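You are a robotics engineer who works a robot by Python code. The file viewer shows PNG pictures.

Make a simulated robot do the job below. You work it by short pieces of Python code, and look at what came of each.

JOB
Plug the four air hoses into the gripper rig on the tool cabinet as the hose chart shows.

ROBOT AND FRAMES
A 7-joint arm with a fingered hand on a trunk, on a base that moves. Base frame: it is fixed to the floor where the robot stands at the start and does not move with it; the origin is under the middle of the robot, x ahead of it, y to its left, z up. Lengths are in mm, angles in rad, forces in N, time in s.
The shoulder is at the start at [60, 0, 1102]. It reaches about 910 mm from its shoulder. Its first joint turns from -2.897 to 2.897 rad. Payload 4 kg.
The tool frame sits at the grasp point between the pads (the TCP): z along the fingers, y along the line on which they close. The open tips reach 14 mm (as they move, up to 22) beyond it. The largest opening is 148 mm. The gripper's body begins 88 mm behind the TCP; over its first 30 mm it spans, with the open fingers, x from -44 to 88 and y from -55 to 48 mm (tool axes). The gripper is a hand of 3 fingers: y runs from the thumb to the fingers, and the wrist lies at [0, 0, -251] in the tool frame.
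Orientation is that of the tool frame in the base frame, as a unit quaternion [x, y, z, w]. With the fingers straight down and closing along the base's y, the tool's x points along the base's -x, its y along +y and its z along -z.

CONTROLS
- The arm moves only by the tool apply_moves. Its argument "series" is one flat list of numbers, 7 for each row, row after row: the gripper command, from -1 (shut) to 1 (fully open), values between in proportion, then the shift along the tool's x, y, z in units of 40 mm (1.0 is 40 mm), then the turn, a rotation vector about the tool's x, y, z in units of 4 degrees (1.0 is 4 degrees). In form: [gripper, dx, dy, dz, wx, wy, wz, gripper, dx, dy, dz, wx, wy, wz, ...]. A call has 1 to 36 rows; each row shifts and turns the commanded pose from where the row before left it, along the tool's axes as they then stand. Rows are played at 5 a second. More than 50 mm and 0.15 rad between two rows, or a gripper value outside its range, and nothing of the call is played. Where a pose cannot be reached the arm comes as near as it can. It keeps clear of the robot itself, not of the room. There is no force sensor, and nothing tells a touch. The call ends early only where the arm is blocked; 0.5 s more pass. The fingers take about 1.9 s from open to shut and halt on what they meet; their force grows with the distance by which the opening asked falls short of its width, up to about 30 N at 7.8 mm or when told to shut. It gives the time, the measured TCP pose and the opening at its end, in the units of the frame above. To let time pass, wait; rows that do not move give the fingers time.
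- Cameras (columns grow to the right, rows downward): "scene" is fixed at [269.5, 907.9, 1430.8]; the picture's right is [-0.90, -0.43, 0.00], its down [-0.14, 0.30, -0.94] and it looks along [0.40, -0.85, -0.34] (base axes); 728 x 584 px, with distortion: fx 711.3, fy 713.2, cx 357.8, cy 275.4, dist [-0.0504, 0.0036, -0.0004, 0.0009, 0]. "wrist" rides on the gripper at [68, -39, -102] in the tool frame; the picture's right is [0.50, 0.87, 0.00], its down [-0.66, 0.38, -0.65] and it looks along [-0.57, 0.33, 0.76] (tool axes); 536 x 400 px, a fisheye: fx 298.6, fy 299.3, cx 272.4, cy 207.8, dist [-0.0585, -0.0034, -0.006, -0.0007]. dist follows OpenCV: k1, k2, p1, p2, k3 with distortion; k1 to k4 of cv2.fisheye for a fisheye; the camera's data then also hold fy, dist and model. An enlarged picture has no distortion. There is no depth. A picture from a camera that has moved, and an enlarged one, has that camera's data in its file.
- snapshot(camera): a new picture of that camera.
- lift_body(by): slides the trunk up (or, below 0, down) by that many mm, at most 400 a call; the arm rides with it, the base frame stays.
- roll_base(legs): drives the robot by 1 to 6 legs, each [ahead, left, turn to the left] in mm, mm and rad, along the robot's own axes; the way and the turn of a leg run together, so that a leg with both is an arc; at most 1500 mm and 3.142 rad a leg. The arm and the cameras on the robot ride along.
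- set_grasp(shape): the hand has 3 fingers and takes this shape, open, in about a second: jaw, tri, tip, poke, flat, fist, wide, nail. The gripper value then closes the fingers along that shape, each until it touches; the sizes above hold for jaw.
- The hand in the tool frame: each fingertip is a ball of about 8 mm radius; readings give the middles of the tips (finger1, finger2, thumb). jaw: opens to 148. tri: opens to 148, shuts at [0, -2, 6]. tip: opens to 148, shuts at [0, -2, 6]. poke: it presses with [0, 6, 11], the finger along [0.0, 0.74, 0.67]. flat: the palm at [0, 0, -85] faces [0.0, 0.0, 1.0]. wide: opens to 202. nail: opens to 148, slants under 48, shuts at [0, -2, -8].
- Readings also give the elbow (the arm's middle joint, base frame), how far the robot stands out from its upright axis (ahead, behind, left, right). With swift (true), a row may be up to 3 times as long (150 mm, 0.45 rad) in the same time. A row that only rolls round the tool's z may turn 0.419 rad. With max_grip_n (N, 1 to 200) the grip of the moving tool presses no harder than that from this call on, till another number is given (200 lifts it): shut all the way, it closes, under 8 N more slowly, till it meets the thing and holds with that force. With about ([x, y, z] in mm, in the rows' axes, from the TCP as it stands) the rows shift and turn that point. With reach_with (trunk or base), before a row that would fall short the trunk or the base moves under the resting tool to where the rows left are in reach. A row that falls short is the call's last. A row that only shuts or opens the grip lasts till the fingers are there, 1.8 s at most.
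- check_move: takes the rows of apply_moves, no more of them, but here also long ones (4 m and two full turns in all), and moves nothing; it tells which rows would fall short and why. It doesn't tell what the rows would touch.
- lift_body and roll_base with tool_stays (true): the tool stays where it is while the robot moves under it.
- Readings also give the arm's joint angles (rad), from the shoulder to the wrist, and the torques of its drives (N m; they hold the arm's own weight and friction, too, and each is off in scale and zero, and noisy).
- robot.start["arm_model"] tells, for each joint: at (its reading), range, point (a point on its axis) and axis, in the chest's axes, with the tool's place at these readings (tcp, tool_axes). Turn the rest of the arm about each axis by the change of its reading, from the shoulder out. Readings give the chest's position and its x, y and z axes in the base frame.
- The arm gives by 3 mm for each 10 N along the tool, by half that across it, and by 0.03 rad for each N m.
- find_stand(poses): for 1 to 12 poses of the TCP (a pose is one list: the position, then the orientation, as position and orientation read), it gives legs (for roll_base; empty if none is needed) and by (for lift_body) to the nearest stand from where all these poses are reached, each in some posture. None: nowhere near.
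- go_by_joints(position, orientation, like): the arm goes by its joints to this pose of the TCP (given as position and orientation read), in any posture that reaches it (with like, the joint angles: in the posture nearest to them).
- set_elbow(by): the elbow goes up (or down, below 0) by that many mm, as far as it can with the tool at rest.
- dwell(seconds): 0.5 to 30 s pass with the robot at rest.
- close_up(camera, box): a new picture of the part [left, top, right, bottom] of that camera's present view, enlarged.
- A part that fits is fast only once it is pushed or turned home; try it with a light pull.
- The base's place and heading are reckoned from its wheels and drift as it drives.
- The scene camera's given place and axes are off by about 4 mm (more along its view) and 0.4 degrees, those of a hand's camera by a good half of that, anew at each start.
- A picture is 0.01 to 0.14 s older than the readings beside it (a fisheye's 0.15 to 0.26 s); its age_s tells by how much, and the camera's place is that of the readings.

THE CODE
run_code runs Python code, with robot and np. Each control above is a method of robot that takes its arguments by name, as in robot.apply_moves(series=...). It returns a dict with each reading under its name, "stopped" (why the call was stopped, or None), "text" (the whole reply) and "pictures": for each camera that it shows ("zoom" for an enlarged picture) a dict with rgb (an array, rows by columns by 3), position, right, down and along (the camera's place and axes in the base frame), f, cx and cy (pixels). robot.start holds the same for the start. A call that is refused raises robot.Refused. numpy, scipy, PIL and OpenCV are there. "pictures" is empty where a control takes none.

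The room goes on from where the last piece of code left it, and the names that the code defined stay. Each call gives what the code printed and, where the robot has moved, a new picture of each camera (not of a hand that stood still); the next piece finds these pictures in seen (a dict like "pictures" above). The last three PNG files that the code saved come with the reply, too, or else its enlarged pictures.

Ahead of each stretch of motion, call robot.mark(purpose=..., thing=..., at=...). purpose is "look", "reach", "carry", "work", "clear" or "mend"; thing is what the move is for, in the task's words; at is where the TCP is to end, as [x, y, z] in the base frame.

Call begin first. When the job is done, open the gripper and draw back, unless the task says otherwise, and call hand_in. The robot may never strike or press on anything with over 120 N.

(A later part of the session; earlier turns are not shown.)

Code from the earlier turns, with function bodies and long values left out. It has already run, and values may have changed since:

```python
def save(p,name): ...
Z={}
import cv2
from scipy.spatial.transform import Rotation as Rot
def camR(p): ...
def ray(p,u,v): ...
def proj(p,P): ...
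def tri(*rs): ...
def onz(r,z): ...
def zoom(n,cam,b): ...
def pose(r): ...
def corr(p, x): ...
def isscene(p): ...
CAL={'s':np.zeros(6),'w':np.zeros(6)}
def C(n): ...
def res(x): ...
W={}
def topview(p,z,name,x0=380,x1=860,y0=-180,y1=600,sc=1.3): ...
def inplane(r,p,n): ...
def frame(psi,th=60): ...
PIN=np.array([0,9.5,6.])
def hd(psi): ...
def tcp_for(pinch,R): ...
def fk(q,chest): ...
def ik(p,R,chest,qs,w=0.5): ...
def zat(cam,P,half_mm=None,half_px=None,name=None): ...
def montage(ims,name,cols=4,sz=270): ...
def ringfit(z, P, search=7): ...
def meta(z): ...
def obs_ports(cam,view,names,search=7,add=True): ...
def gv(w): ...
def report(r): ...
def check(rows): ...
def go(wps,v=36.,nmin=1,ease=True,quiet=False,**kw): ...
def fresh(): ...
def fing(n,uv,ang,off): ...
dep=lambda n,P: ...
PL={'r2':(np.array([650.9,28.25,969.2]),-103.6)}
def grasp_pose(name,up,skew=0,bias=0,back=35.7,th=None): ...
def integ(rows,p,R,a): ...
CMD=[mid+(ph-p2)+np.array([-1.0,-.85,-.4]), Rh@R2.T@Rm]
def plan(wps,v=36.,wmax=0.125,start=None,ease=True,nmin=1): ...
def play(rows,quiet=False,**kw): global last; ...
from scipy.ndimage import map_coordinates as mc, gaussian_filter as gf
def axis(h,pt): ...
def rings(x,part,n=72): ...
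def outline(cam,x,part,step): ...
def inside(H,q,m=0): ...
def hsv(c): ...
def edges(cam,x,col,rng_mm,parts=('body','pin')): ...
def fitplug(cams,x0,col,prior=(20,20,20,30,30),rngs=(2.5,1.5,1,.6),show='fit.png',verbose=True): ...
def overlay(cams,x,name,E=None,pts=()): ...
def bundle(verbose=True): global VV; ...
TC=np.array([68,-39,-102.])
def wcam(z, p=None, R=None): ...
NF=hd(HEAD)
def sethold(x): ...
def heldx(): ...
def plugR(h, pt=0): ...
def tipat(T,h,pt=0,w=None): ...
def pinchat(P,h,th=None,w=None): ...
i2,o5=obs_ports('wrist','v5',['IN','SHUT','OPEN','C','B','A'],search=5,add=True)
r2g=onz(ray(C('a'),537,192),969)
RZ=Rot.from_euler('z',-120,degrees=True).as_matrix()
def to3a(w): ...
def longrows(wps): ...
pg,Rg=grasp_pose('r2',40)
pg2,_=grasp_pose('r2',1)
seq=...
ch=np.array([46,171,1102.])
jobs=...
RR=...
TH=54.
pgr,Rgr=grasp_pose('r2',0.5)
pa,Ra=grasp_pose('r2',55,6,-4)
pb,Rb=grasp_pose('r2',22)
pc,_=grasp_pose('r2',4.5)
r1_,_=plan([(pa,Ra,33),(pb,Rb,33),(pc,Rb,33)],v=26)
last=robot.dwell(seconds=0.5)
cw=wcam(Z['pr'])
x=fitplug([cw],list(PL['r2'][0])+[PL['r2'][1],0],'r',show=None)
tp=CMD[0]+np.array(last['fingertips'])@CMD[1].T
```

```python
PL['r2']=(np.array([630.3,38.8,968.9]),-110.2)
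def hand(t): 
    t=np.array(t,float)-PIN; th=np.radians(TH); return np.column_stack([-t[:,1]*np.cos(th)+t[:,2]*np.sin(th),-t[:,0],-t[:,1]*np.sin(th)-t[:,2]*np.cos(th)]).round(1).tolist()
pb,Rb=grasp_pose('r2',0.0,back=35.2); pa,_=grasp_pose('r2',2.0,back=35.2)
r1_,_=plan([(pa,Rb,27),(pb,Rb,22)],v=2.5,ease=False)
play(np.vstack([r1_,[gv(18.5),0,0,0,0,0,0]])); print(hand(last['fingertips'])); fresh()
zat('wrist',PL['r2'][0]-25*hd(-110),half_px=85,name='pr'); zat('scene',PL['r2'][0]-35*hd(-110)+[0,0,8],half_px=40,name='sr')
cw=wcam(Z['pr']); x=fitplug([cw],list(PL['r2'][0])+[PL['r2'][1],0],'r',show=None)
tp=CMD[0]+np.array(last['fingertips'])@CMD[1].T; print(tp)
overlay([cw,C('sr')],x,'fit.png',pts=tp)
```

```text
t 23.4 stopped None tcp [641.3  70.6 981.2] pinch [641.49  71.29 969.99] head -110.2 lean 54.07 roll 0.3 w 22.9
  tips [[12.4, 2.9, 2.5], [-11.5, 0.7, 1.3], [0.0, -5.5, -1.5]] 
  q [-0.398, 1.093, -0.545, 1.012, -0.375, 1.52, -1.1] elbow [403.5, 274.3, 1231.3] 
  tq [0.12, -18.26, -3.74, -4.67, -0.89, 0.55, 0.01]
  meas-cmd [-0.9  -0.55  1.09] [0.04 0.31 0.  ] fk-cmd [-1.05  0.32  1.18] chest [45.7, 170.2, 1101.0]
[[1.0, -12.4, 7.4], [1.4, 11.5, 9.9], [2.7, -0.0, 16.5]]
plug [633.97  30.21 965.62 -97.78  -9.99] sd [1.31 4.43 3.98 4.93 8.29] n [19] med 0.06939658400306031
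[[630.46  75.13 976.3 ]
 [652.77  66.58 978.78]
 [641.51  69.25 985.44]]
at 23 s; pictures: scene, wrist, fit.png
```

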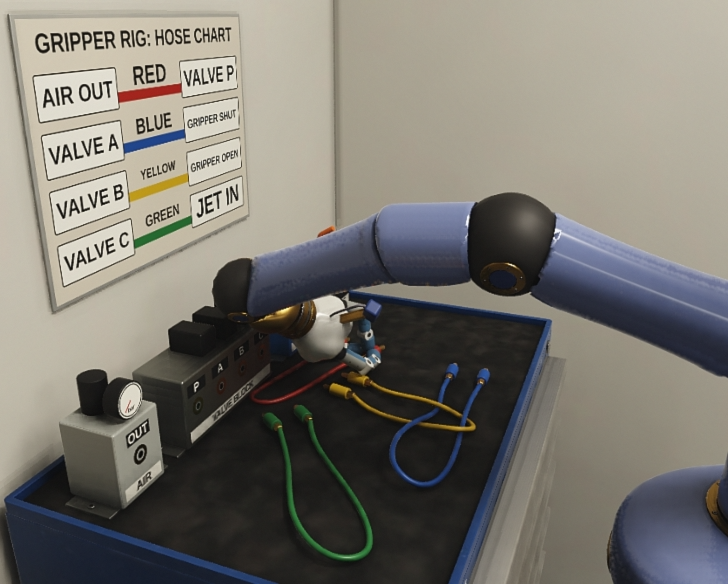

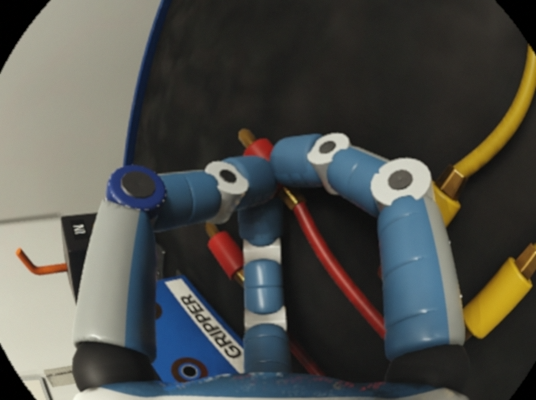

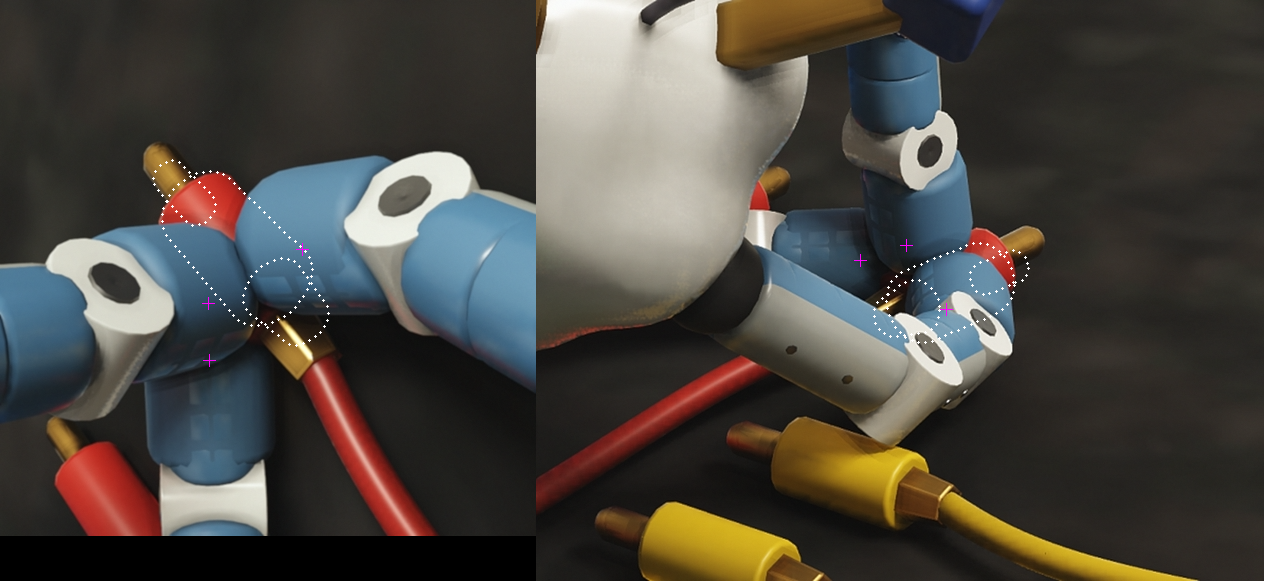

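```python
play([[gv(18.5),0,0,0,0,0,0]]*2,max_grip_n=4); print(hand(last['fingertips'])); fresh()
zat('wrist',PL['r2'][0]-25*hd(-110),half_px=85,name='pr'); zat('scene',PL['r2'][0]-35*hd(-110)+[0,0,8],half_px=40,name='sr')
tp=CMD[0]+np.array(last['fingertips'])@CMD[1].T
overlay([wcam(Z['pr']),C('sr')],None,'fit.png',pts=tp)
```

```text
t 24.3 stopped None tcp [641.1  70.3 981.4] pinch [641.29  70.99 970.19] head -110.2 lean 54.07 roll 0.3 w 26.0
  tips [[12.6, 5.6, 3.1], [-13.2, 6.0, 3.6], [0.5, -15.3, 2.5]] 
  q [-0.396, 1.093, -0.545, 1.012, -0.375, 1.52, -1.1] elbow [403.5, 274.3, 1231.3] 
  tq [-0.23, -18.12, -3.11, -5.06, -0.61, 0.44, 0.02]
  meas-cmd [-1.1  -0.85  1.29] [0.04 0.31 0.  ] fk-cmd [-1.25 -0.75  1.18] chest [45.6, 170.1, 1101.1]
[[-0.1, -12.6, 4.9], [0.1, 13.2, 4.2], [11.7, -0.5, 22.1]]
at 25 s; pictures: scene, wrist, fit.png
```

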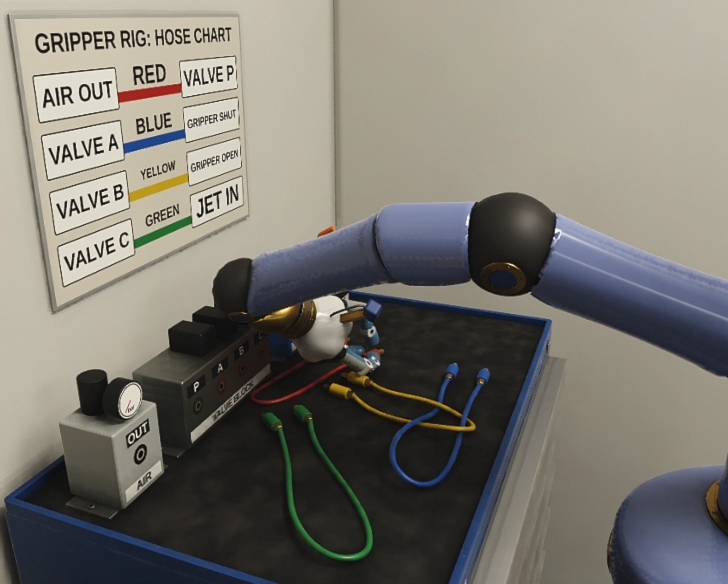

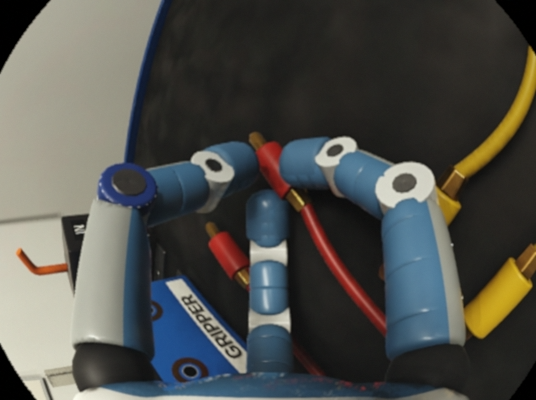

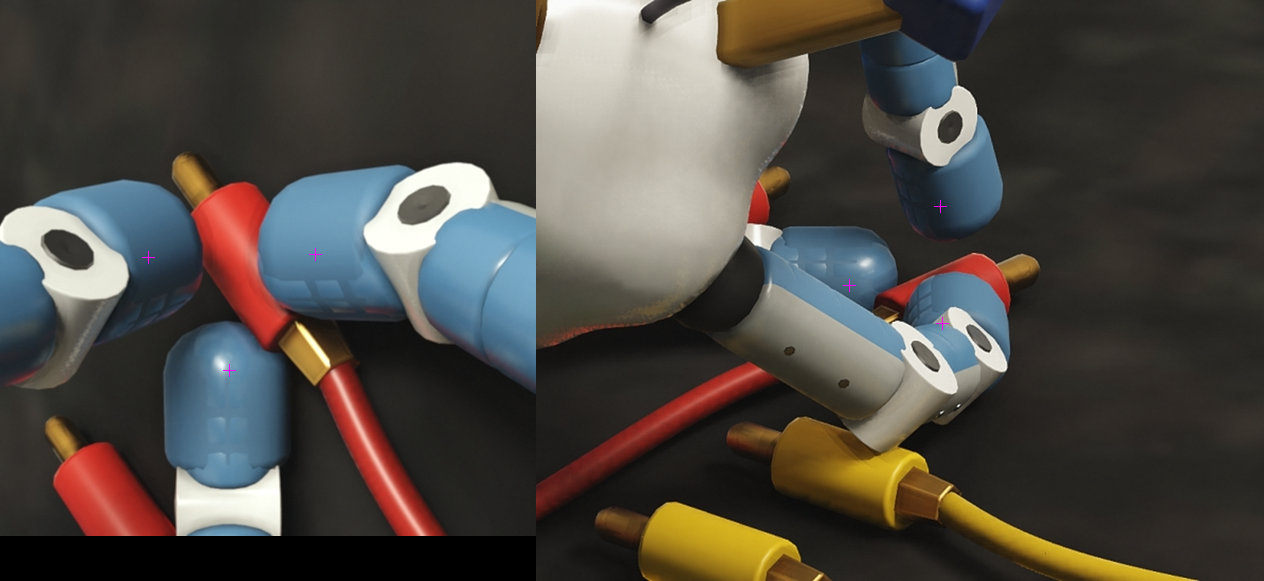

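```python
cw=wcam(Z['pr']); T,e=tri(ray(C('pr'),181,160),ray(C('sr'),1033-536,266)); print('tri',T,e, 'before',tri(ray(C('sr'),1018-536,272),ray(C('pr'),181,160)))
x=fitplug([cw],[630,38,970,-110,0],'r',show=None,rngs=(3,2,1.5,1,.6))
xs=fitplug([C('sr')],[629,37.6,970,-110,0],'r',show=None,prior=(1,1,3,5,5))
for t in tp: d=t-x[:3]; a=axis(x[3],x[4]); print('s',-d@a,'dist',np.linalg.norm(d-a*(d@a)),'up',(d-a*(d@a))[2])
zat('wrist',tp.mean(0),half_px=45,name='pz')
overlay([wcam(Z['pz']),C('sr')],x,'fit.png',pts=tp); save(Z['pz'],'pz.png')
```

```text
tri [627.7   36.06 969.22] [0.61, 0.61] before (array([628.96,  36.97, 968.72]), [2.24, 2.24])
plug [ 629.42   38.28  968.84 -109.51   -1.25] sd [0.49 1.81 1.64 1.16 1.31] n [71] med 0.08118046207487073
plug [ 628.     37.42  969.63 -109.49   -0.54] sd [0.9  2.07 1.1  1.09 0.8 ] n [62] med 0.031064901816193924
s 36.28461875774891 dist 12.233050180403866 up 4.124585303275775
s 35.79133285234662 dist 14.706839917377806 up 3.517854454227012
s 24.7201938189047 dist 21.647810784845863 up 21.63816639842979
at 25 s; pictures: fit.png, pz.png
```

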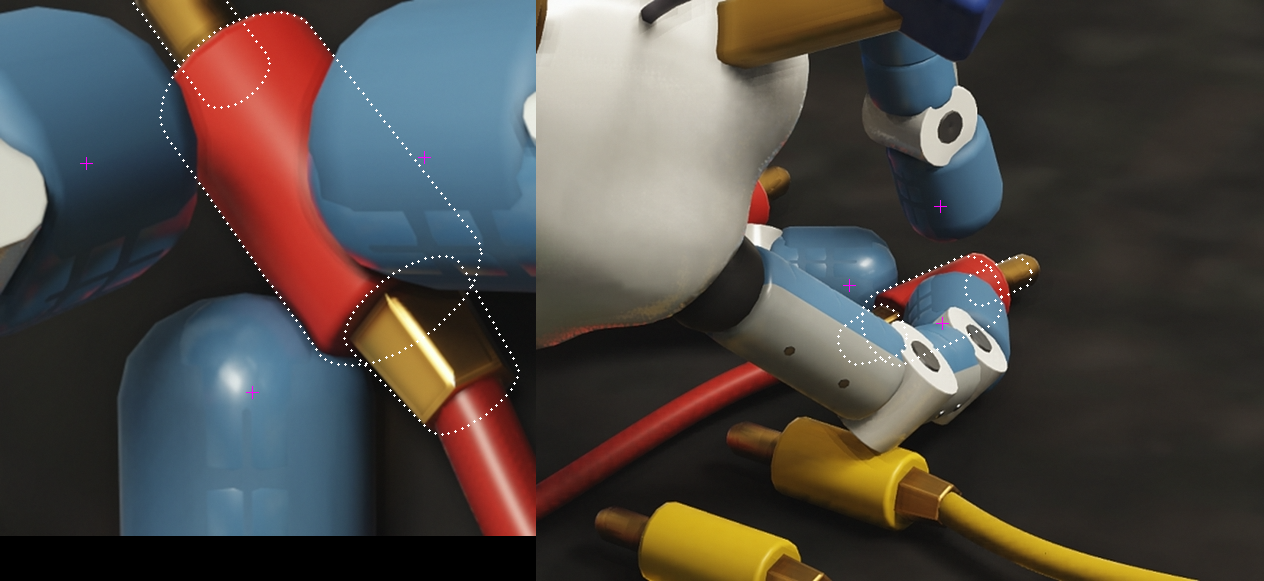

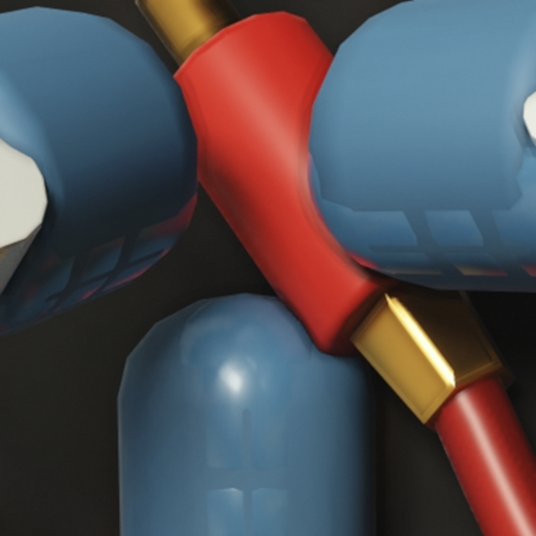

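```python
d=15*hd(-110)+6*hd(-20)+[0,0,1.0]
go([(CMD[0]+d,CMD[1],18.5)],v=8,ease=False,quiet=True)
play([[gv(25),0,0,0,0,0,0]]); fresh()
def look(P,wpx=85,spx=40):
    fresh(); zat('wrist',P,half_px=wpx,name='pr'); zat('scene',P,half_px=spx,name='sr')
pin=lambda: CMD[0]+CMD[1]@PIN
look(pin()+10*hd(-110))
cw=wcam(Z['pr']); x=fitplug([cw],list(PL['r2'][0]+d-[0,0,1])+[-110,0],'r',show=None,rngs=(4,3,2,1.5,1,.6))
tp=CMD[0]+np.array(last['fingertips'])@CMD[1].T; print(tp,hand(last['fingertips']))
def rel(x):
    for t in CMD[0]+np.array(last['fingertips'])@CMD[1].T:
        d=t-x[:3]; a=axis(x[3],x[4]); n=d-a*(d@a); print('  s %.1f dist %.1f left %.1f up %.1f'%(-d@a,np.linalg.norm(n),n@hd(x[3]+90),n[2]))
rel(x); overlay([cw,C('sr')],x,'fit.png',pts=tp)
```

```text
t 26.3 stopped None tcp [641.3  55.1 981.6] pinch [641.49  55.79 970.39] head -110.2 lean 54.07 roll 0.3 w 24.6
  tips [[18.4, 10.1, 6.3], [-17.5, 9.7, 5.3], [0.1, -20.0, 5.8]] 
  q [-0.374, 1.091, -0.548, 1.014, -0.382, 1.503, -1.117] elbow [405.9, 265.8, 1227.5] 
  tq [-0.3, -18.01, -3.35, -4.89, -0.78, 0.47, 0.01]
  meas-cmd [-1.41  0.1   0.49] [0.04 0.31 0.  ] fk-cmd [-0.18  1.    1.22] chest [45.7, 170.1, 1101.0]
plug [ 641.91   18.85  951.72 -107.36   -3.63] sd [0.66 1.98 2.05 2.33 2.91] n [56] med 0.13879781758158458
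[[625.73  62.14 969.24]
 [659.62  50.29 970.15]
 [636.94  39.6  993.88]] [[-0.1, -18.4, -0.7], [-0.7, 17.5, 0.2], [17.2, -0.1, 24.0]]
  s 37.5 dist 32.2 left -28.4 up 15.1
  s 36.4 dist 17.8 left 7.5 up 16.1
  s 20.9 dist 42.4 left -10.9 up 40.8
at 26 s; pictures: scene, wrist, fit.png
```

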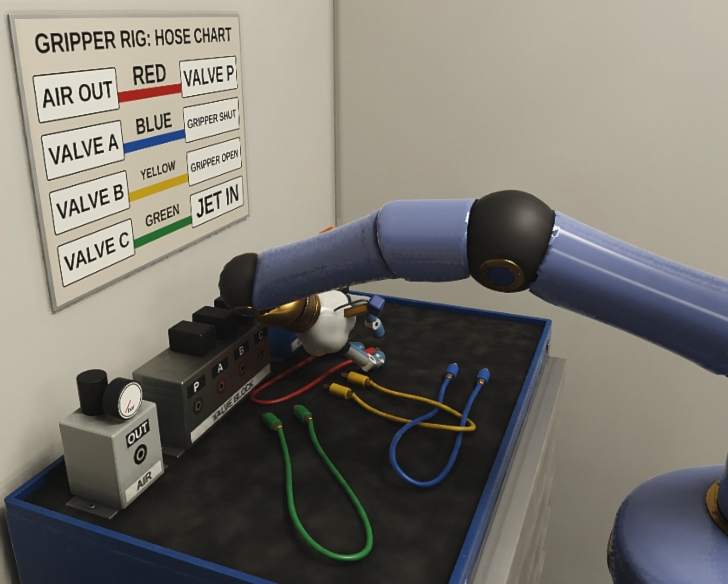

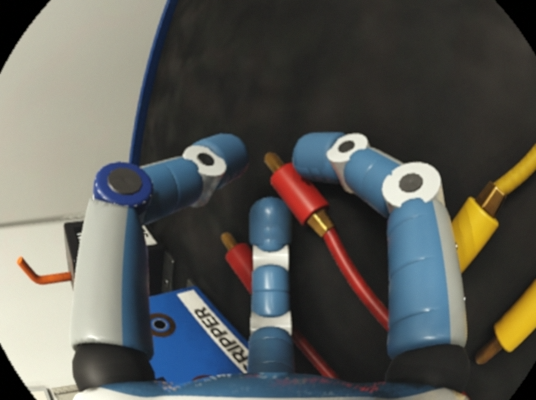

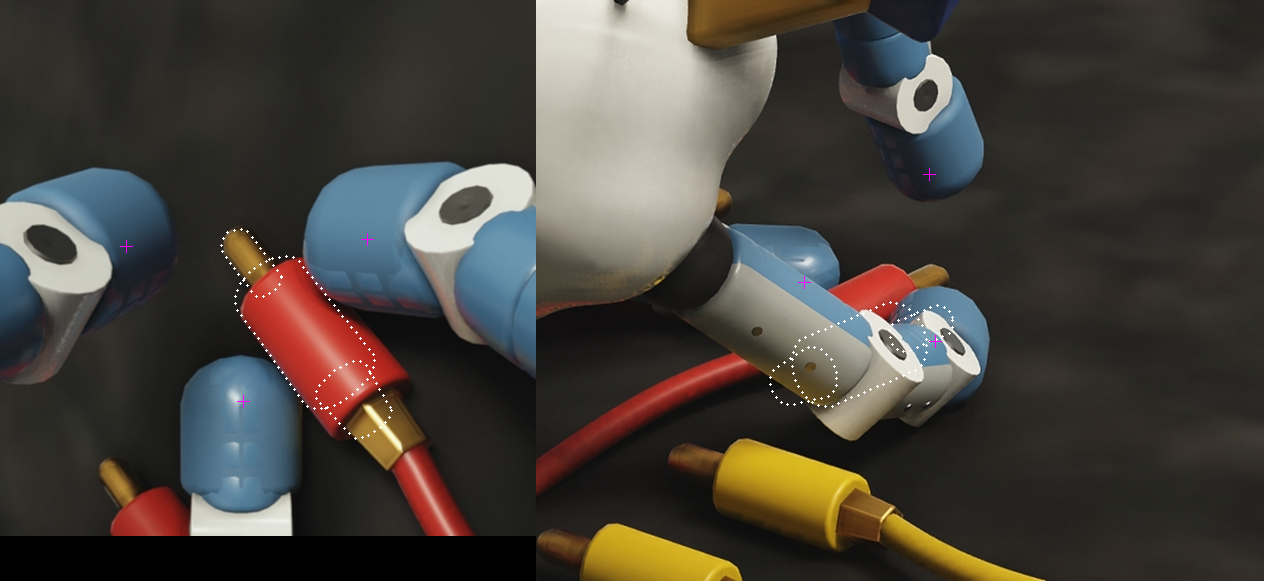

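```python
T,e=tri(ray(C('pr'),234,238),ray(C('sr'),943-536,273)); print(T,e)
T0=onz(ray(cw,234,238),968.8)
x=fitplug([cw],list(T0)+[-110,0],'r',show=None); xs=fitplug([C('sr')],list(T)+[-110,0],'r',show=None,prior=(3,3,.3,5,1))
rel(x); overlay([cw,C('sr')],x,'fit.png',pts=tp)
T0=onz(ray(C('sr'),672-536,459),969.3); xy1=fitplug([C('sr')],list(T0)+[-10,0],'y',show='fit2.png',prior=(10,10,.2,20,1))
```

```text
[634.21  39.02 972.22] [0.21, 0.21]
plug [ 636.12   34.69  967.82 -107.61   -0.86] sd [0.46 0.74 0.81 0.8  1.04] n [96] med 0.04121102903754178
plug [ 633.99   39.98  972.2  -107.07   -0.46] sd [0.58 1.26 0.6  1.34 0.98] n [41] med 0.0986068553858486
  s 23.0 dist 18.2 left -18.2 up 1.1
  s 22.0 dist 17.8 left 17.7 up 2.0
  s 5.3 dist 26.0 left -0.7 up 26.0
plug [651.49 127.16 969.29  -9.69   0.1 ] sd [0.44 0.77 0.4  1.17 0.78] n [72] med 0.05317358624368999
at 26 s; pictures: fit.png, fit2.png
```

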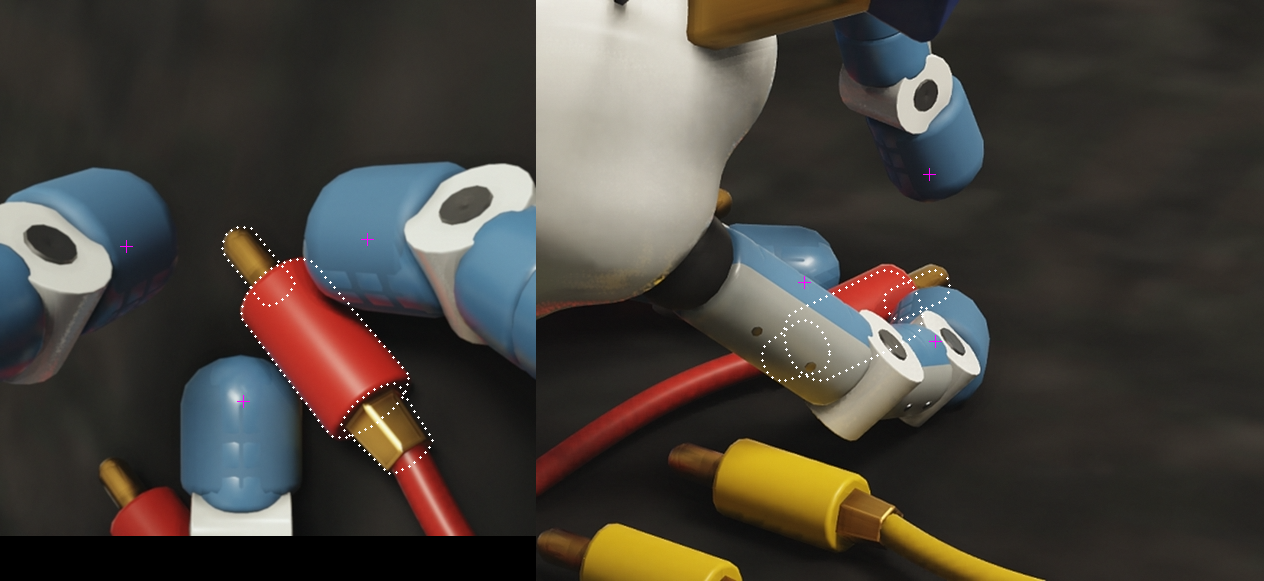

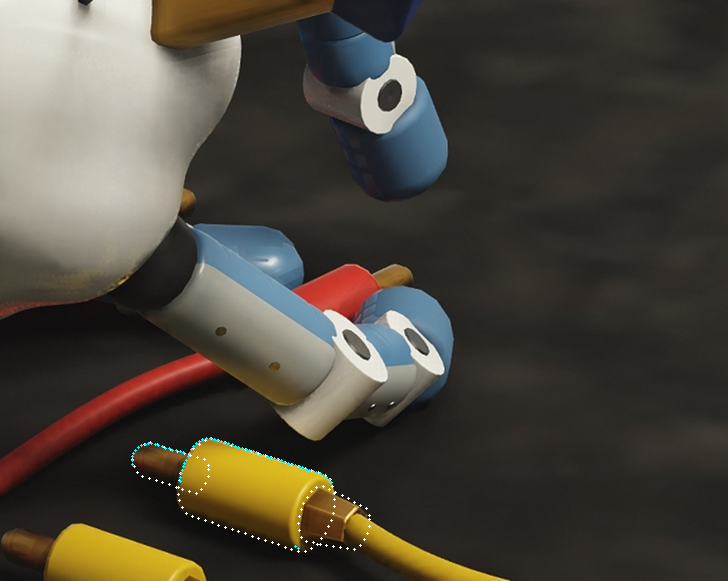

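```python
PL['r2']=(np.array([636.1,34.7,968.2]),-107.6)
print(pin())
pb,Rb=grasp_pose('r2',1.7,back=33.5)
go([(pb,Rb,25)],v=7,ease=False,quiet=True)
play([[-1,0,0,0,0,0,0]]*2,max_grip_n=5); print(hand(last['fingertips']))
def status(x0,col,rngs=(3,2,1.5,1,.6),fwd=10):
    global cw,tp
    look(pin()+fwd*hd(x0[3])); cw=wcam(Z['pr'])
    x=fitplug([cw],x0,col,show=None,rngs=rngs,prior=(3,3,3,8,8)); rel(x)
    tp=CMD[0]+np.array(last['fingertips'])@CMD[1].T; overlay([cw,C('sr')],x,'fit.png',pts=tp); return x
x=status(list(PL['r2'][0]+[0,0,1.5])+[-107.6,0],'r')
```

```text
[642.96  55.69 969.9 ]
t 28.6 stopped None tcp [647.   65.3 980. ] pinch [647.16  66.02 968.79] head -107.6 lean 53.96 roll 0.34 w 8.2
  tips [[11.0, 5.1, 4.6], [-11.8, 4.5, 5.4], [0.0, -4.2, 3.2]] 
  q [-0.401, 1.079, -0.543, 1.04, -0.398, 1.475, -1.121] elbow [398.7, 274.5, 1234.0] 
  tq [-0.05, -17.87, -3.36, -4.94, -0.63, 0.4, 0.02]
  meas-cmd [ 0.99 -0.64 -1.11] [0.14 0.31 0.  ] fk-cmd [0.16 0.46 0.71] chest [45.6, 170.1, 1101.1]
[[1.5, -11.0, 4.4], [2.5, 11.8, 4.4], [5.8, -0.0, 12.7]]
plug [ 636.2    34.4   969.52 -107.47   -1.31] sd [0.42 1.1  1.03 1.15 1.25] n [45] med 0.0568770158117058
  s 32.4 dist 11.8 left -11.1 up 4.0
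  s 31.4 dist 12.4 left 11.7 up 4.1
  s 28.3 dist 12.5 left -0.1 up 12.5
at 29 s; pictures: scene, wrist, fit.png
```

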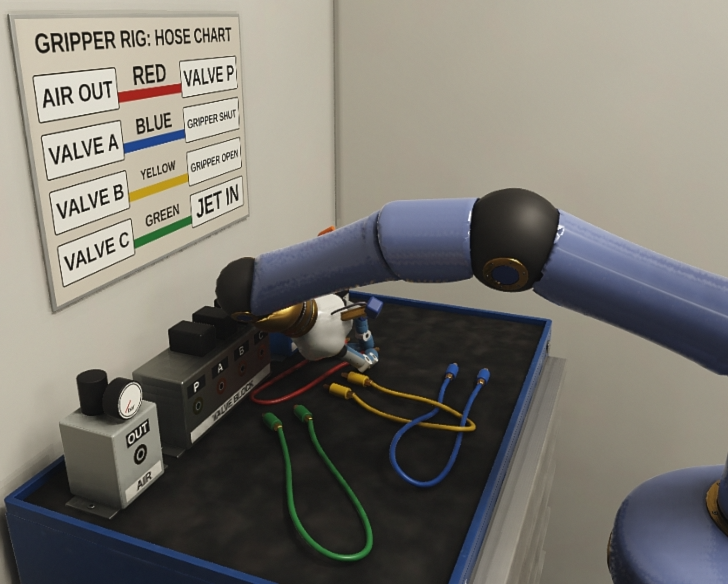

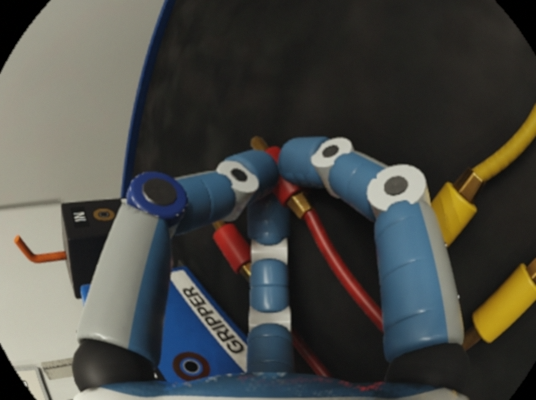

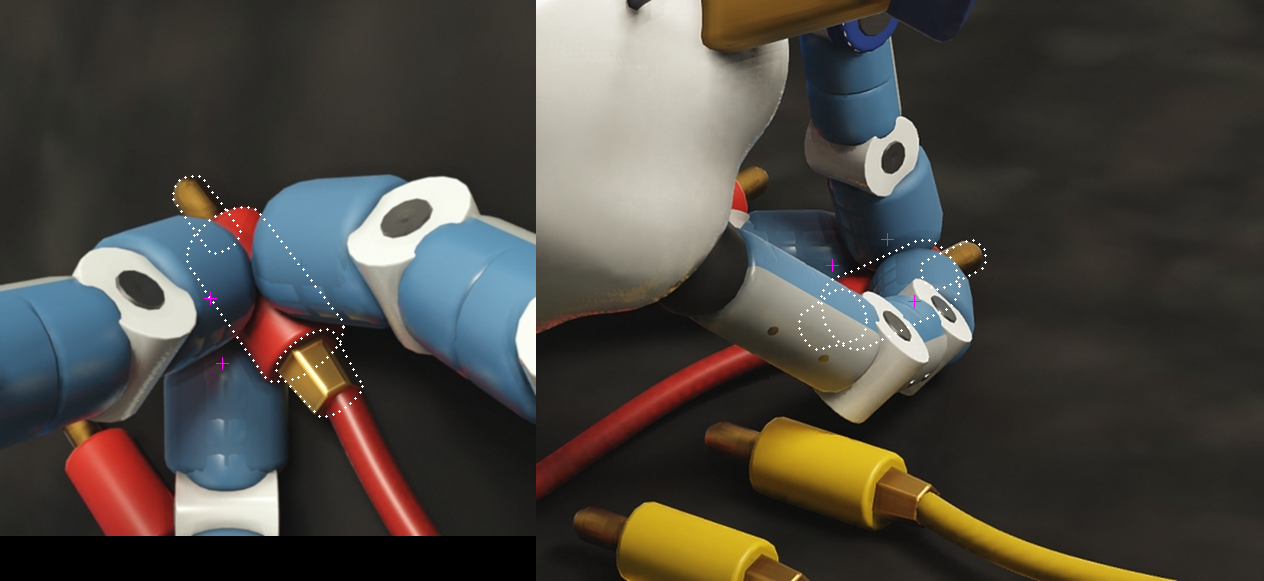

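```python
sethold(x)
go([(CMD[0]+22*hd(-100)+[0,0,6],CMD[1],0)],v=8,ease=False); print(hand(last['fingertips']))
x=status(heldx(),'r'); print(heldx())
```

```text
held tip [ -0.19 -10.04  33.53] axis [-0.   -0.57  0.82]
t 29.7 stopped None tcp [643.3  44.1 987.6] pinch [643.46  44.82 976.39] head -107.6 lean 53.96 roll 0.34 w 3.7
  tips [[11.0, 6.5, 6.0], [-11.7, 5.5, 6.7], [0.4, -5.2, 5.0]] 
  q [-0.38, 1.047, -0.552, 1.087, -0.414, 1.435, -1.138] elbow [398.7, 270.1, 1242.2] 
  tq [-0.58, -17.37, -3.44, -5.08, -0.82, 0.46, 0.06]
  meas-cmd [ 1.11 -0.17  0.49] [0.14 0.31 0.  ] fk-cmd [ 0.08 -0.14  1.79] chest [45.7, 170.1, 1101.0]
[[1.8, -11.0, 2.4], [2.9, 11.7, 2.8], [7.8, -0.4, 12.5]]
plug [ 632.38   12.73  975.52 -107.47   -1.31] sd [ 6.  6.  6. 16. 16.] n [0] med 0.0
  s 32.1 dist 11.3 left -11.1 up 2.1
  s 30.9 dist 11.8 left 11.6 up 2.5
  s 26.2 dist 12.3 left -0.5 up 12.3
[ 632.38   12.73  975.52 -107.47   -1.31]
at 30 s; pictures: scene, wrist, fit.png
```

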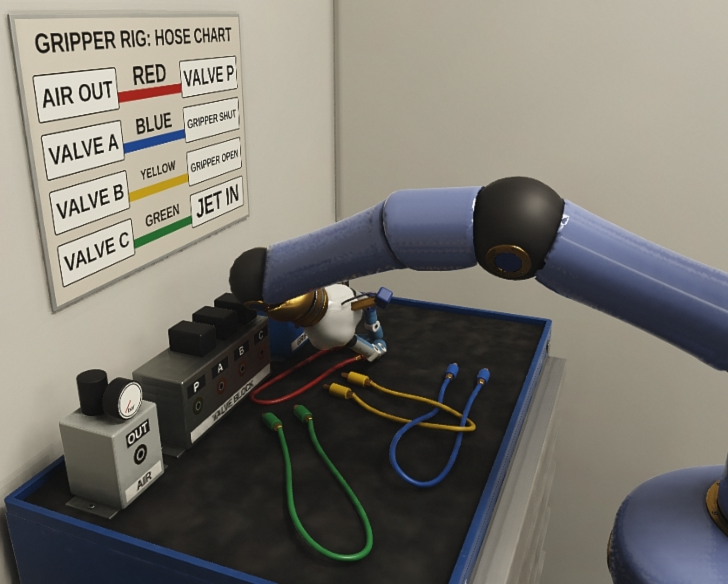

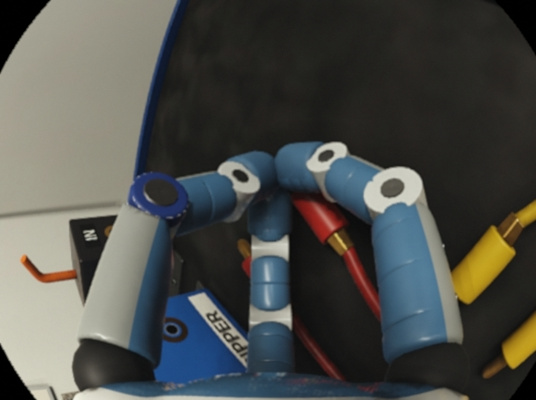

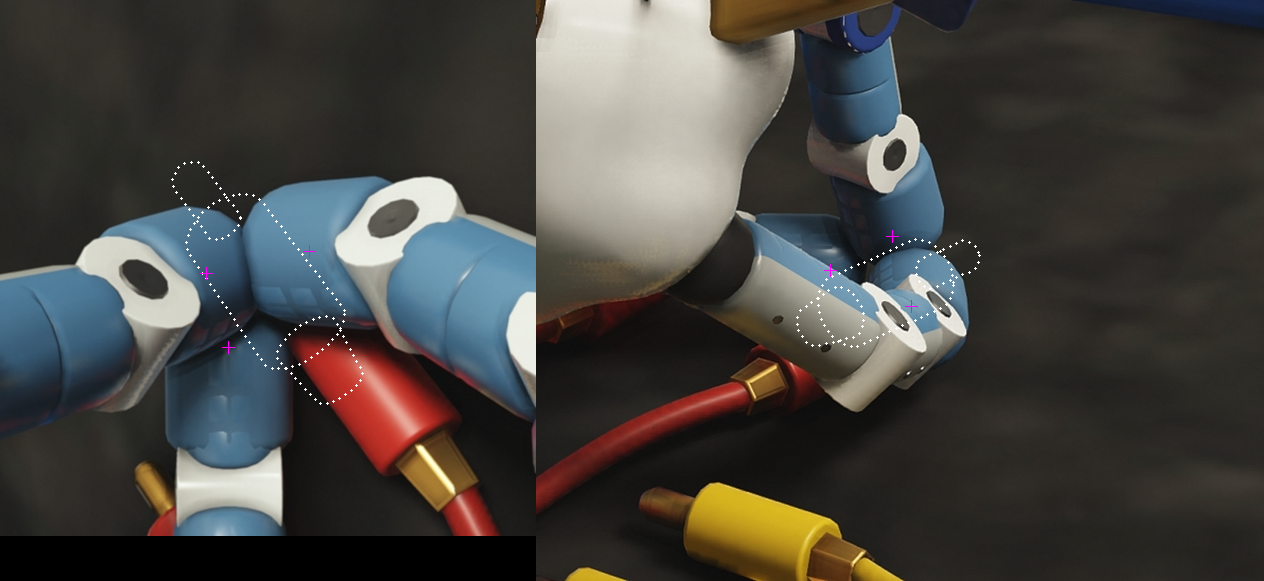

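```python
save(Z['pr'],'a.png'); zat('scene',pin()+[0,15,8],half_px=32,name='sr2'); save(Z['sr2'],'b.png'); zat('wrist',CMD[0]+CMD[1]@np.array([30,15,-20]),half_px=75,name='pr2'); save(Z['pr2'],'c.png')
```

```text
at 30 s; pictures: a.png, b.png, c.png
```

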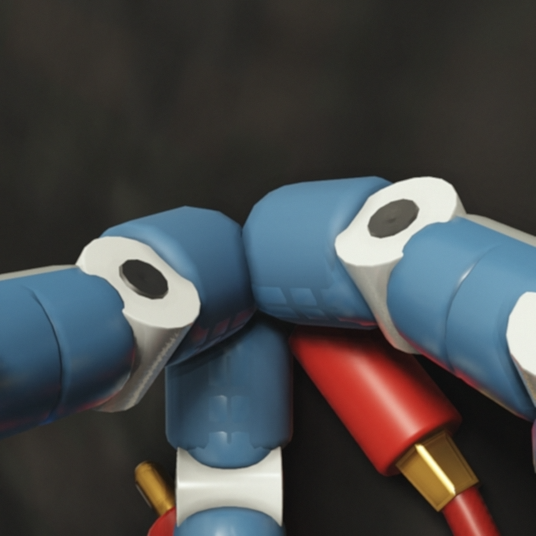

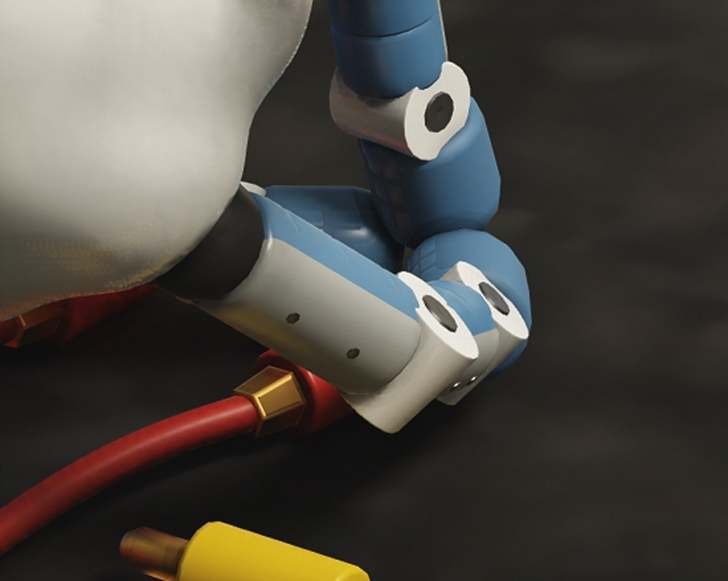

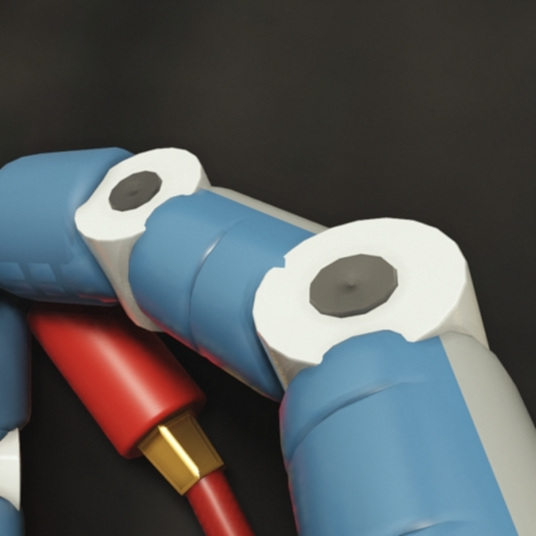

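```python
pairs=dict(dip=(('pr',393,217),(495,297)),pip=(('pr2',352,285),(441,313)),thdip=(('pr',144,278),(440,111)),nut=(('pr2',203,474),(248,415)))
for mode in ('read','cmd'):
    out={}
    for k,((n,u,v),uv) in pairs.items():
        c=C(n) if mode=='read' else wcam(Z[n]); P,e=tri(ray(c,u,v),ray(C('sr2'),*uv)); out[k]=P; t=CMD[1].T@(P-CMD[0])
        print(mode,k,P,e,'tool',t,'radial/tang',np.array([[.866,.5],[-.5,.866]])@t[:2])
print(CMD[0],Z['pr']['position']-CMD[1]@TC)
x=fitplug([C('pr2'),C('sr2')],[636,35,969,-107.6,0],'r',rngs=(3,2,1,.6))
```

```text
read dip [617.87  61.92 988.52] [0.96, 0.96] tool [28.52  4.43 -8.49] radial/tang [ 26.91 -10.42]
read pip [ 613.25   94.01 1000.55] [1.05, 1.05] tool [ 42.62  11.85 -39.17] radial/tang [ 42.84 -11.05]
read thdip [ 634.85   44.95 1010.07] [0.82, 0.82] tool [  7.2  -19.49 -12.22] radial/tang [ -3.51 -20.48]
read nut [653.33  77.95 967.61] [0.8, 0.8] tool [ -0.43  36.63 -17.23] radial/tang [17.94 31.94]
cmd dip [617.96  65.04 989.8 ] [0.32, 0.32] tool [ 29.38   5.15 -11.67] radial/tang [ 28.02 -10.23]
cmd pip [ 613.47   96.32 1001.63] [0.07, 0.07] tool [ 43.11  12.31 -41.64] radial/tang [ 43.49 -10.9 ]
cmd thdip [ 632.76   52.24 1013.59] [0.14, 0.14] tool [ 11.4  -18.63 -19.4 ] radial/tang [  0.55 -21.83]
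cmd nut [652.85  80.68 969.32] [0.01, 0.01] tool [  0.84  36.69 -20.22] radial/tang [19.08 31.35]
[642.19  44.27 987.11] [640.8   42.33 989.49]
plug [ 635.44   33.6   972.56 -109.96    3.11] sd [2.69 1.51 4.43 4.81 6.99] n [66, 5] med 0.033565794321934656
at 30 s; pictures: fit.png
```

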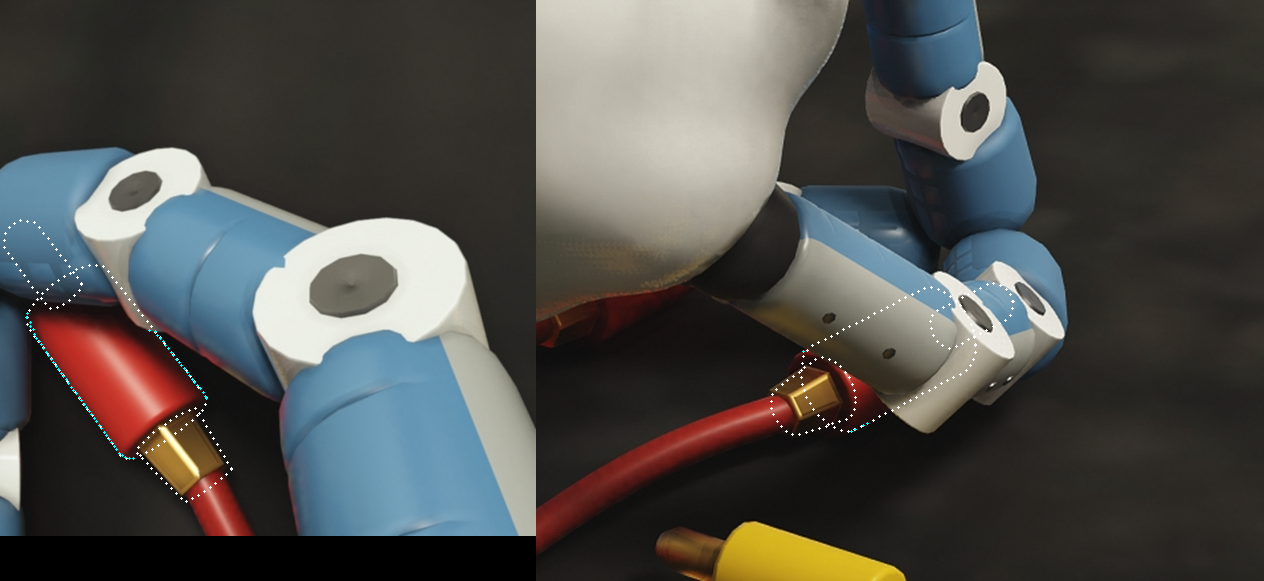

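```python
zoom('a','scene',[435,355,500,395]); zoom('b','scene',[255,395,325,440])
# mat height from texture: scene picture against two earlier wrist pictures
def rect(p,z,xs,ys):
    X,Y=np.meshgrid(xs,ys); uv=proj(p,np.stack([X.ravel(),Y.ravel(),np.full(X.size,z)],1)).reshape(X.shape+(2,)).astype(np.float32)
    g=np.asarray(p['rgb']).astype(np.float32).mean(2); im=cv2.remap(g,uv[...,0],uv[...,1],cv2.INTER_LINEAR); return gf(im,1.5)-gf(im,8),uv
zs=zoom('c','scene',[370,300,520,365])
wv=robot.close_up(camera='wrist',box=[200,0,440,140])['pictures']['zoom']; cwv=wcam(wv)
print(onz(ray(cwv,268,150),962),onz(ray(cwv,100,100),962),onz(ray(cwv,436,100),962),onz(ray(cwv,100,300),962),onz(ray(cwv,436,300),962))
xs=np.arange(575,650,1.);ys=np.arange(-70,-5,1.)
for z in np.arange(956,970,1.):
    a,u1=rect(C('c'),z,xs,ys);b,u2=rect(cwv,z,xs,ys); print(z,round(np.corrcoef(a.ravel(),b.ravel())[0,1],3),end=' | ')
print(u1.min((0,1)),u1.max((0,1)),u2.min((0,1)),u2.max((0,1)))
```

```text
[543.13  19.04 962.  ] [528.17 -63.55 962.  ] [535.12  57.84 962.  ] [587.89 -34.66 962.  ] [569.26  77.85 962.  ]
956.0 0.426 | 957.0 0.422 | 958.0 0.453 | 959.0 0.493 | 960.0 0.545 | 961.0 0.604 | 962.0 0.658 | 963.0 0.731 | 964.0 0.855 | 965.0 0.871 | 966.0 0.793 | 967.0 0.703 | 968.0 0.601 | 969.0 0.488 | [ 55.19 238.38] [343.63 354.06] [  6.4  241.88] [148.09 483.34]
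at 30 s; pictures: a.png, b.png, c.png
```

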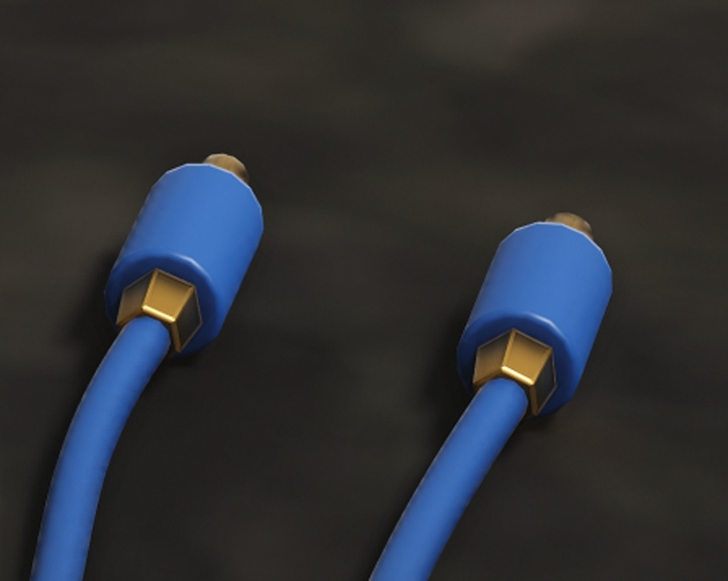

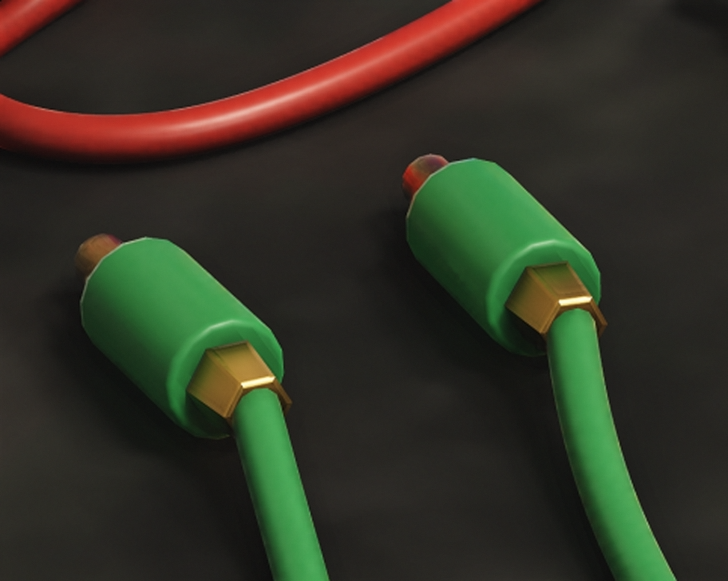

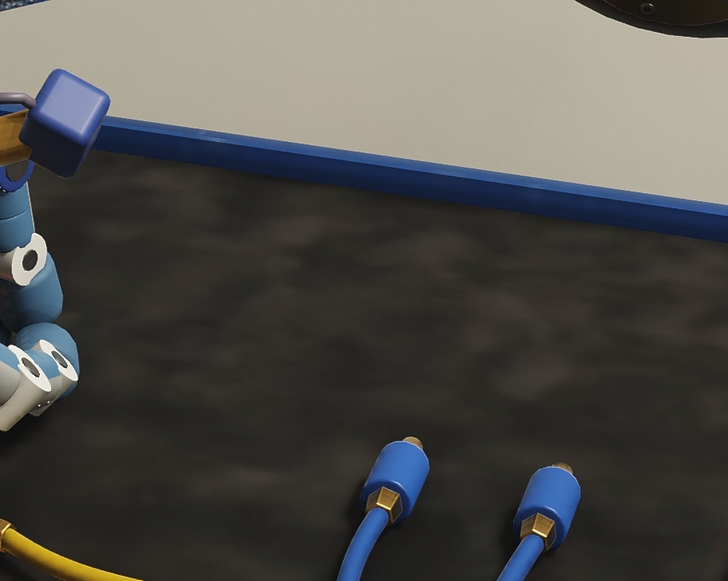

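```python
TH=53.
PL['r2']=(np.array([636.6,34.2,968.6]),-108.5)
pa,Ra=grasp_pose('r2',7,4,back=24); pb,Rb=grasp_pose('r2',3.0,5,back=33.5); pc,_=grasp_pose('r2',1.6,5,back=33.5); pd,_=grasp_pose('r2',-3.2,5,back=33.5)
play([[gv(27),0,0,0,0,0,0]],quiet=True,max_grip_n=12)
go([(pa,Ra,27),(pb,Rb,26)],v=9,ease=False,quiet=True)
go([(pc,Rb,18)],nmin=2,ease=False); print(hand(last['fingertips']))
go([(pd,Rb,18)],v=2.5,ease=False); print(hand(last['fingertips']))
x=status(list(PL['r2'][0])+[-107,0],'r')
```

```text
t 32.8 stopped None tcp [647.5  63.9 983. ] pinch [647.73  64.78 971.8 ] head -103.3 lean 53.07 roll -0.1 w 18.3
  tips [[14.5, 9.3, 5.5], [-15.3, 9.3, 6.5], [0.1, -16.3, 5.8]] 
  q [-0.44, 1.031, -0.569, 1.141, -0.407, 1.37, -1.141] elbow [388.9, 283.5, 1251.4] 
  tq [-0.12, -17.51, -3.6, -4.77, -0.76, 0.39, 0.02]
  meas-cmd [ 0.49 -1.17  1.6 ] [-0.09 -0.08  0.2 ] fk-cmd [ 0.64 -0.5   1.73] chest [45.6, 170.1, 1101.3]
[[-0.3, -14.5, 0.5], [0.5, 15.3, -0.1], [15.4, -0.1, 20.7]]
t 33.6 stopped None tcp [646.4  65.7 977.9] pinch [646.63  66.58 966.7 ] head -103.3 lean 53.07 roll -0.1 w 19.4
  tips [[14.9, 6.8, 6.2], [-15.6, 7.6, 6.3], [0.1, -16.3, 5.8]] 
  q [-0.442, 1.035, -0.567, 1.147, -0.407, 1.365, -1.134] elbow [392.6, 282.0, 1246.9] 
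  tq [-0.07, -16.54, -2.99, -3.73, -0.26, 0.16, 0.04]
  meas-cmd [-0.61  0.63  1.3 ] [-0.09 -0.08  0.2 ] fk-cmd [-0.4   0.28  2.56] chest [45.5, 170.3, 1101.4]
[[1.8, -14.9, 2.0], [1.4, 15.6, 1.3], [15.4, -0.1, 20.7]]
plug [ 637.27   35.08  967.14 -106.97   -1.1 ] sd [0.48 1.05 1.05 1.03 1.14] n [87] med 0.07296913780003396
  s 29.8 dist 14.3 left -14.3 up -0.3
  s 32.0 dist 16.2 left 16.2 up -1.0
  s 17.5 dist 18.7 left 1.3 up 18.7
at 34 s; pictures: scene, wrist, fit.png
```

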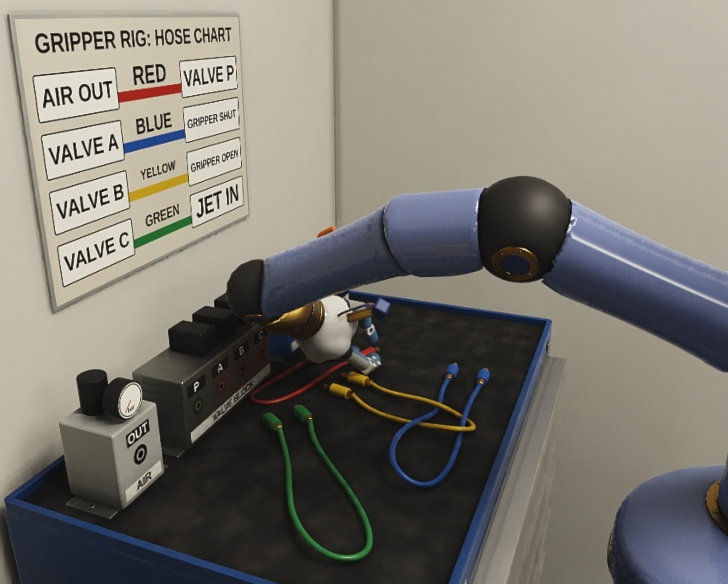

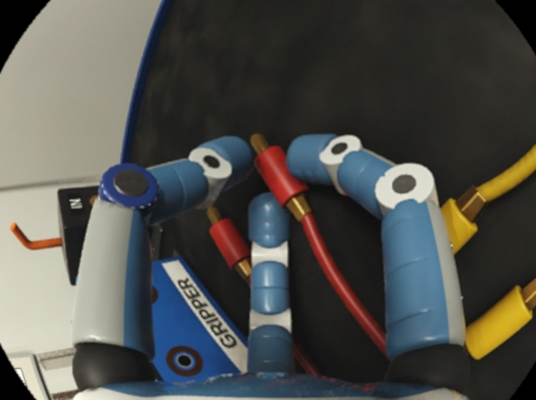

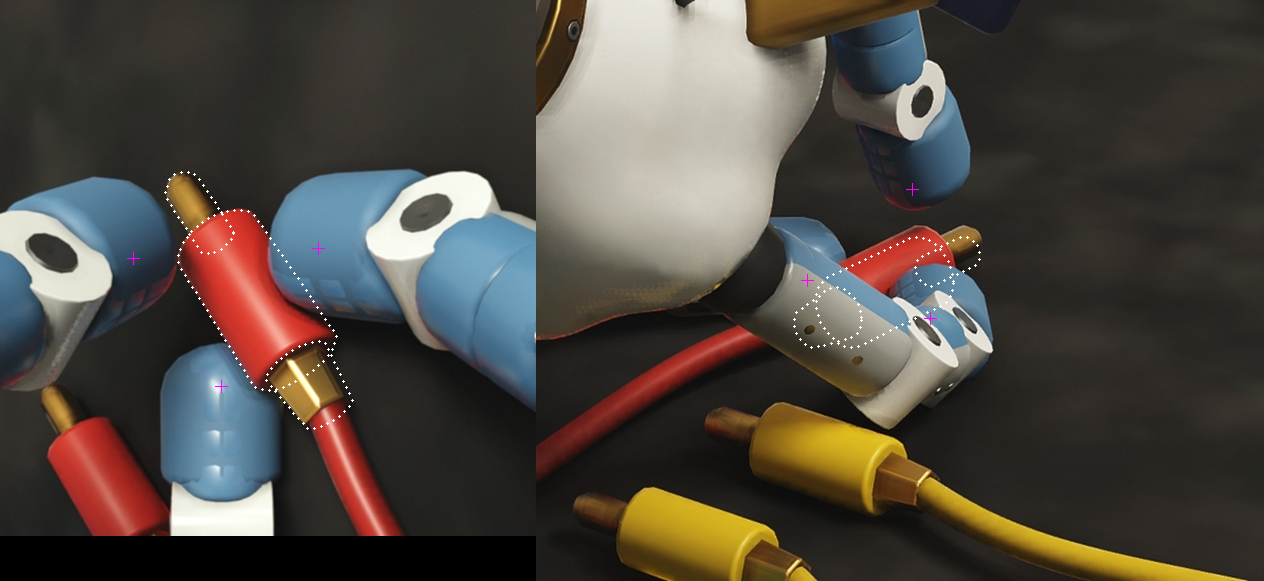

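```python
play([[-1,0,0,0,0,0,0]]*2,max_grip_n=12); print(hand(last['fingertips']))
x=status(x+[0,0,3,0,0],'r',rngs=(4,3,2,1.5,1,.6))
```

```text
t 35.3 stopped None tcp [646.6  64.7 977.9] pinch [646.83  65.58 966.7 ] head -103.3 lean 53.07 roll -0.1 w 10.9
  tips [[12.5, 5.1, 5.6], [-13.5, 6.2, 5.2], [-0.3, -7.3, 4.9]] 
  q [-0.442, 1.037, -0.567, 1.148, -0.407, 1.363, -1.134] elbow [392.6, 282.0, 1246.9] 
  tq [-0.66, -16.97, -2.95, -4.9, -0.41, 0.12, -0.01]
  meas-cmd [-0.41 -0.37  1.3 ] [-0.09 -0.08  0.2 ] fk-cmd [-0.49  0.04  1.31] chest [45.5, 170.1, 1101.3]
[[2.3, -12.5, 3.8], [1.3, 13.5, 3.1], [9.2, 0.3, 14.1]]
plug [ 639.19   36.42  970.29 -101.62   -1.73] sd [0.67 1.74 1.65 1.91 2.26] n [46] med 0.15741448629635188
  s 28.6 dist 10.8 left -10.6 up -2.0
  s 28.7 dist 15.6 left 15.4 up -2.6
  s 21.6 dist 8.8 left 1.9 up 8.5
at 35 s; pictures: scene, wrist, fit.png
```

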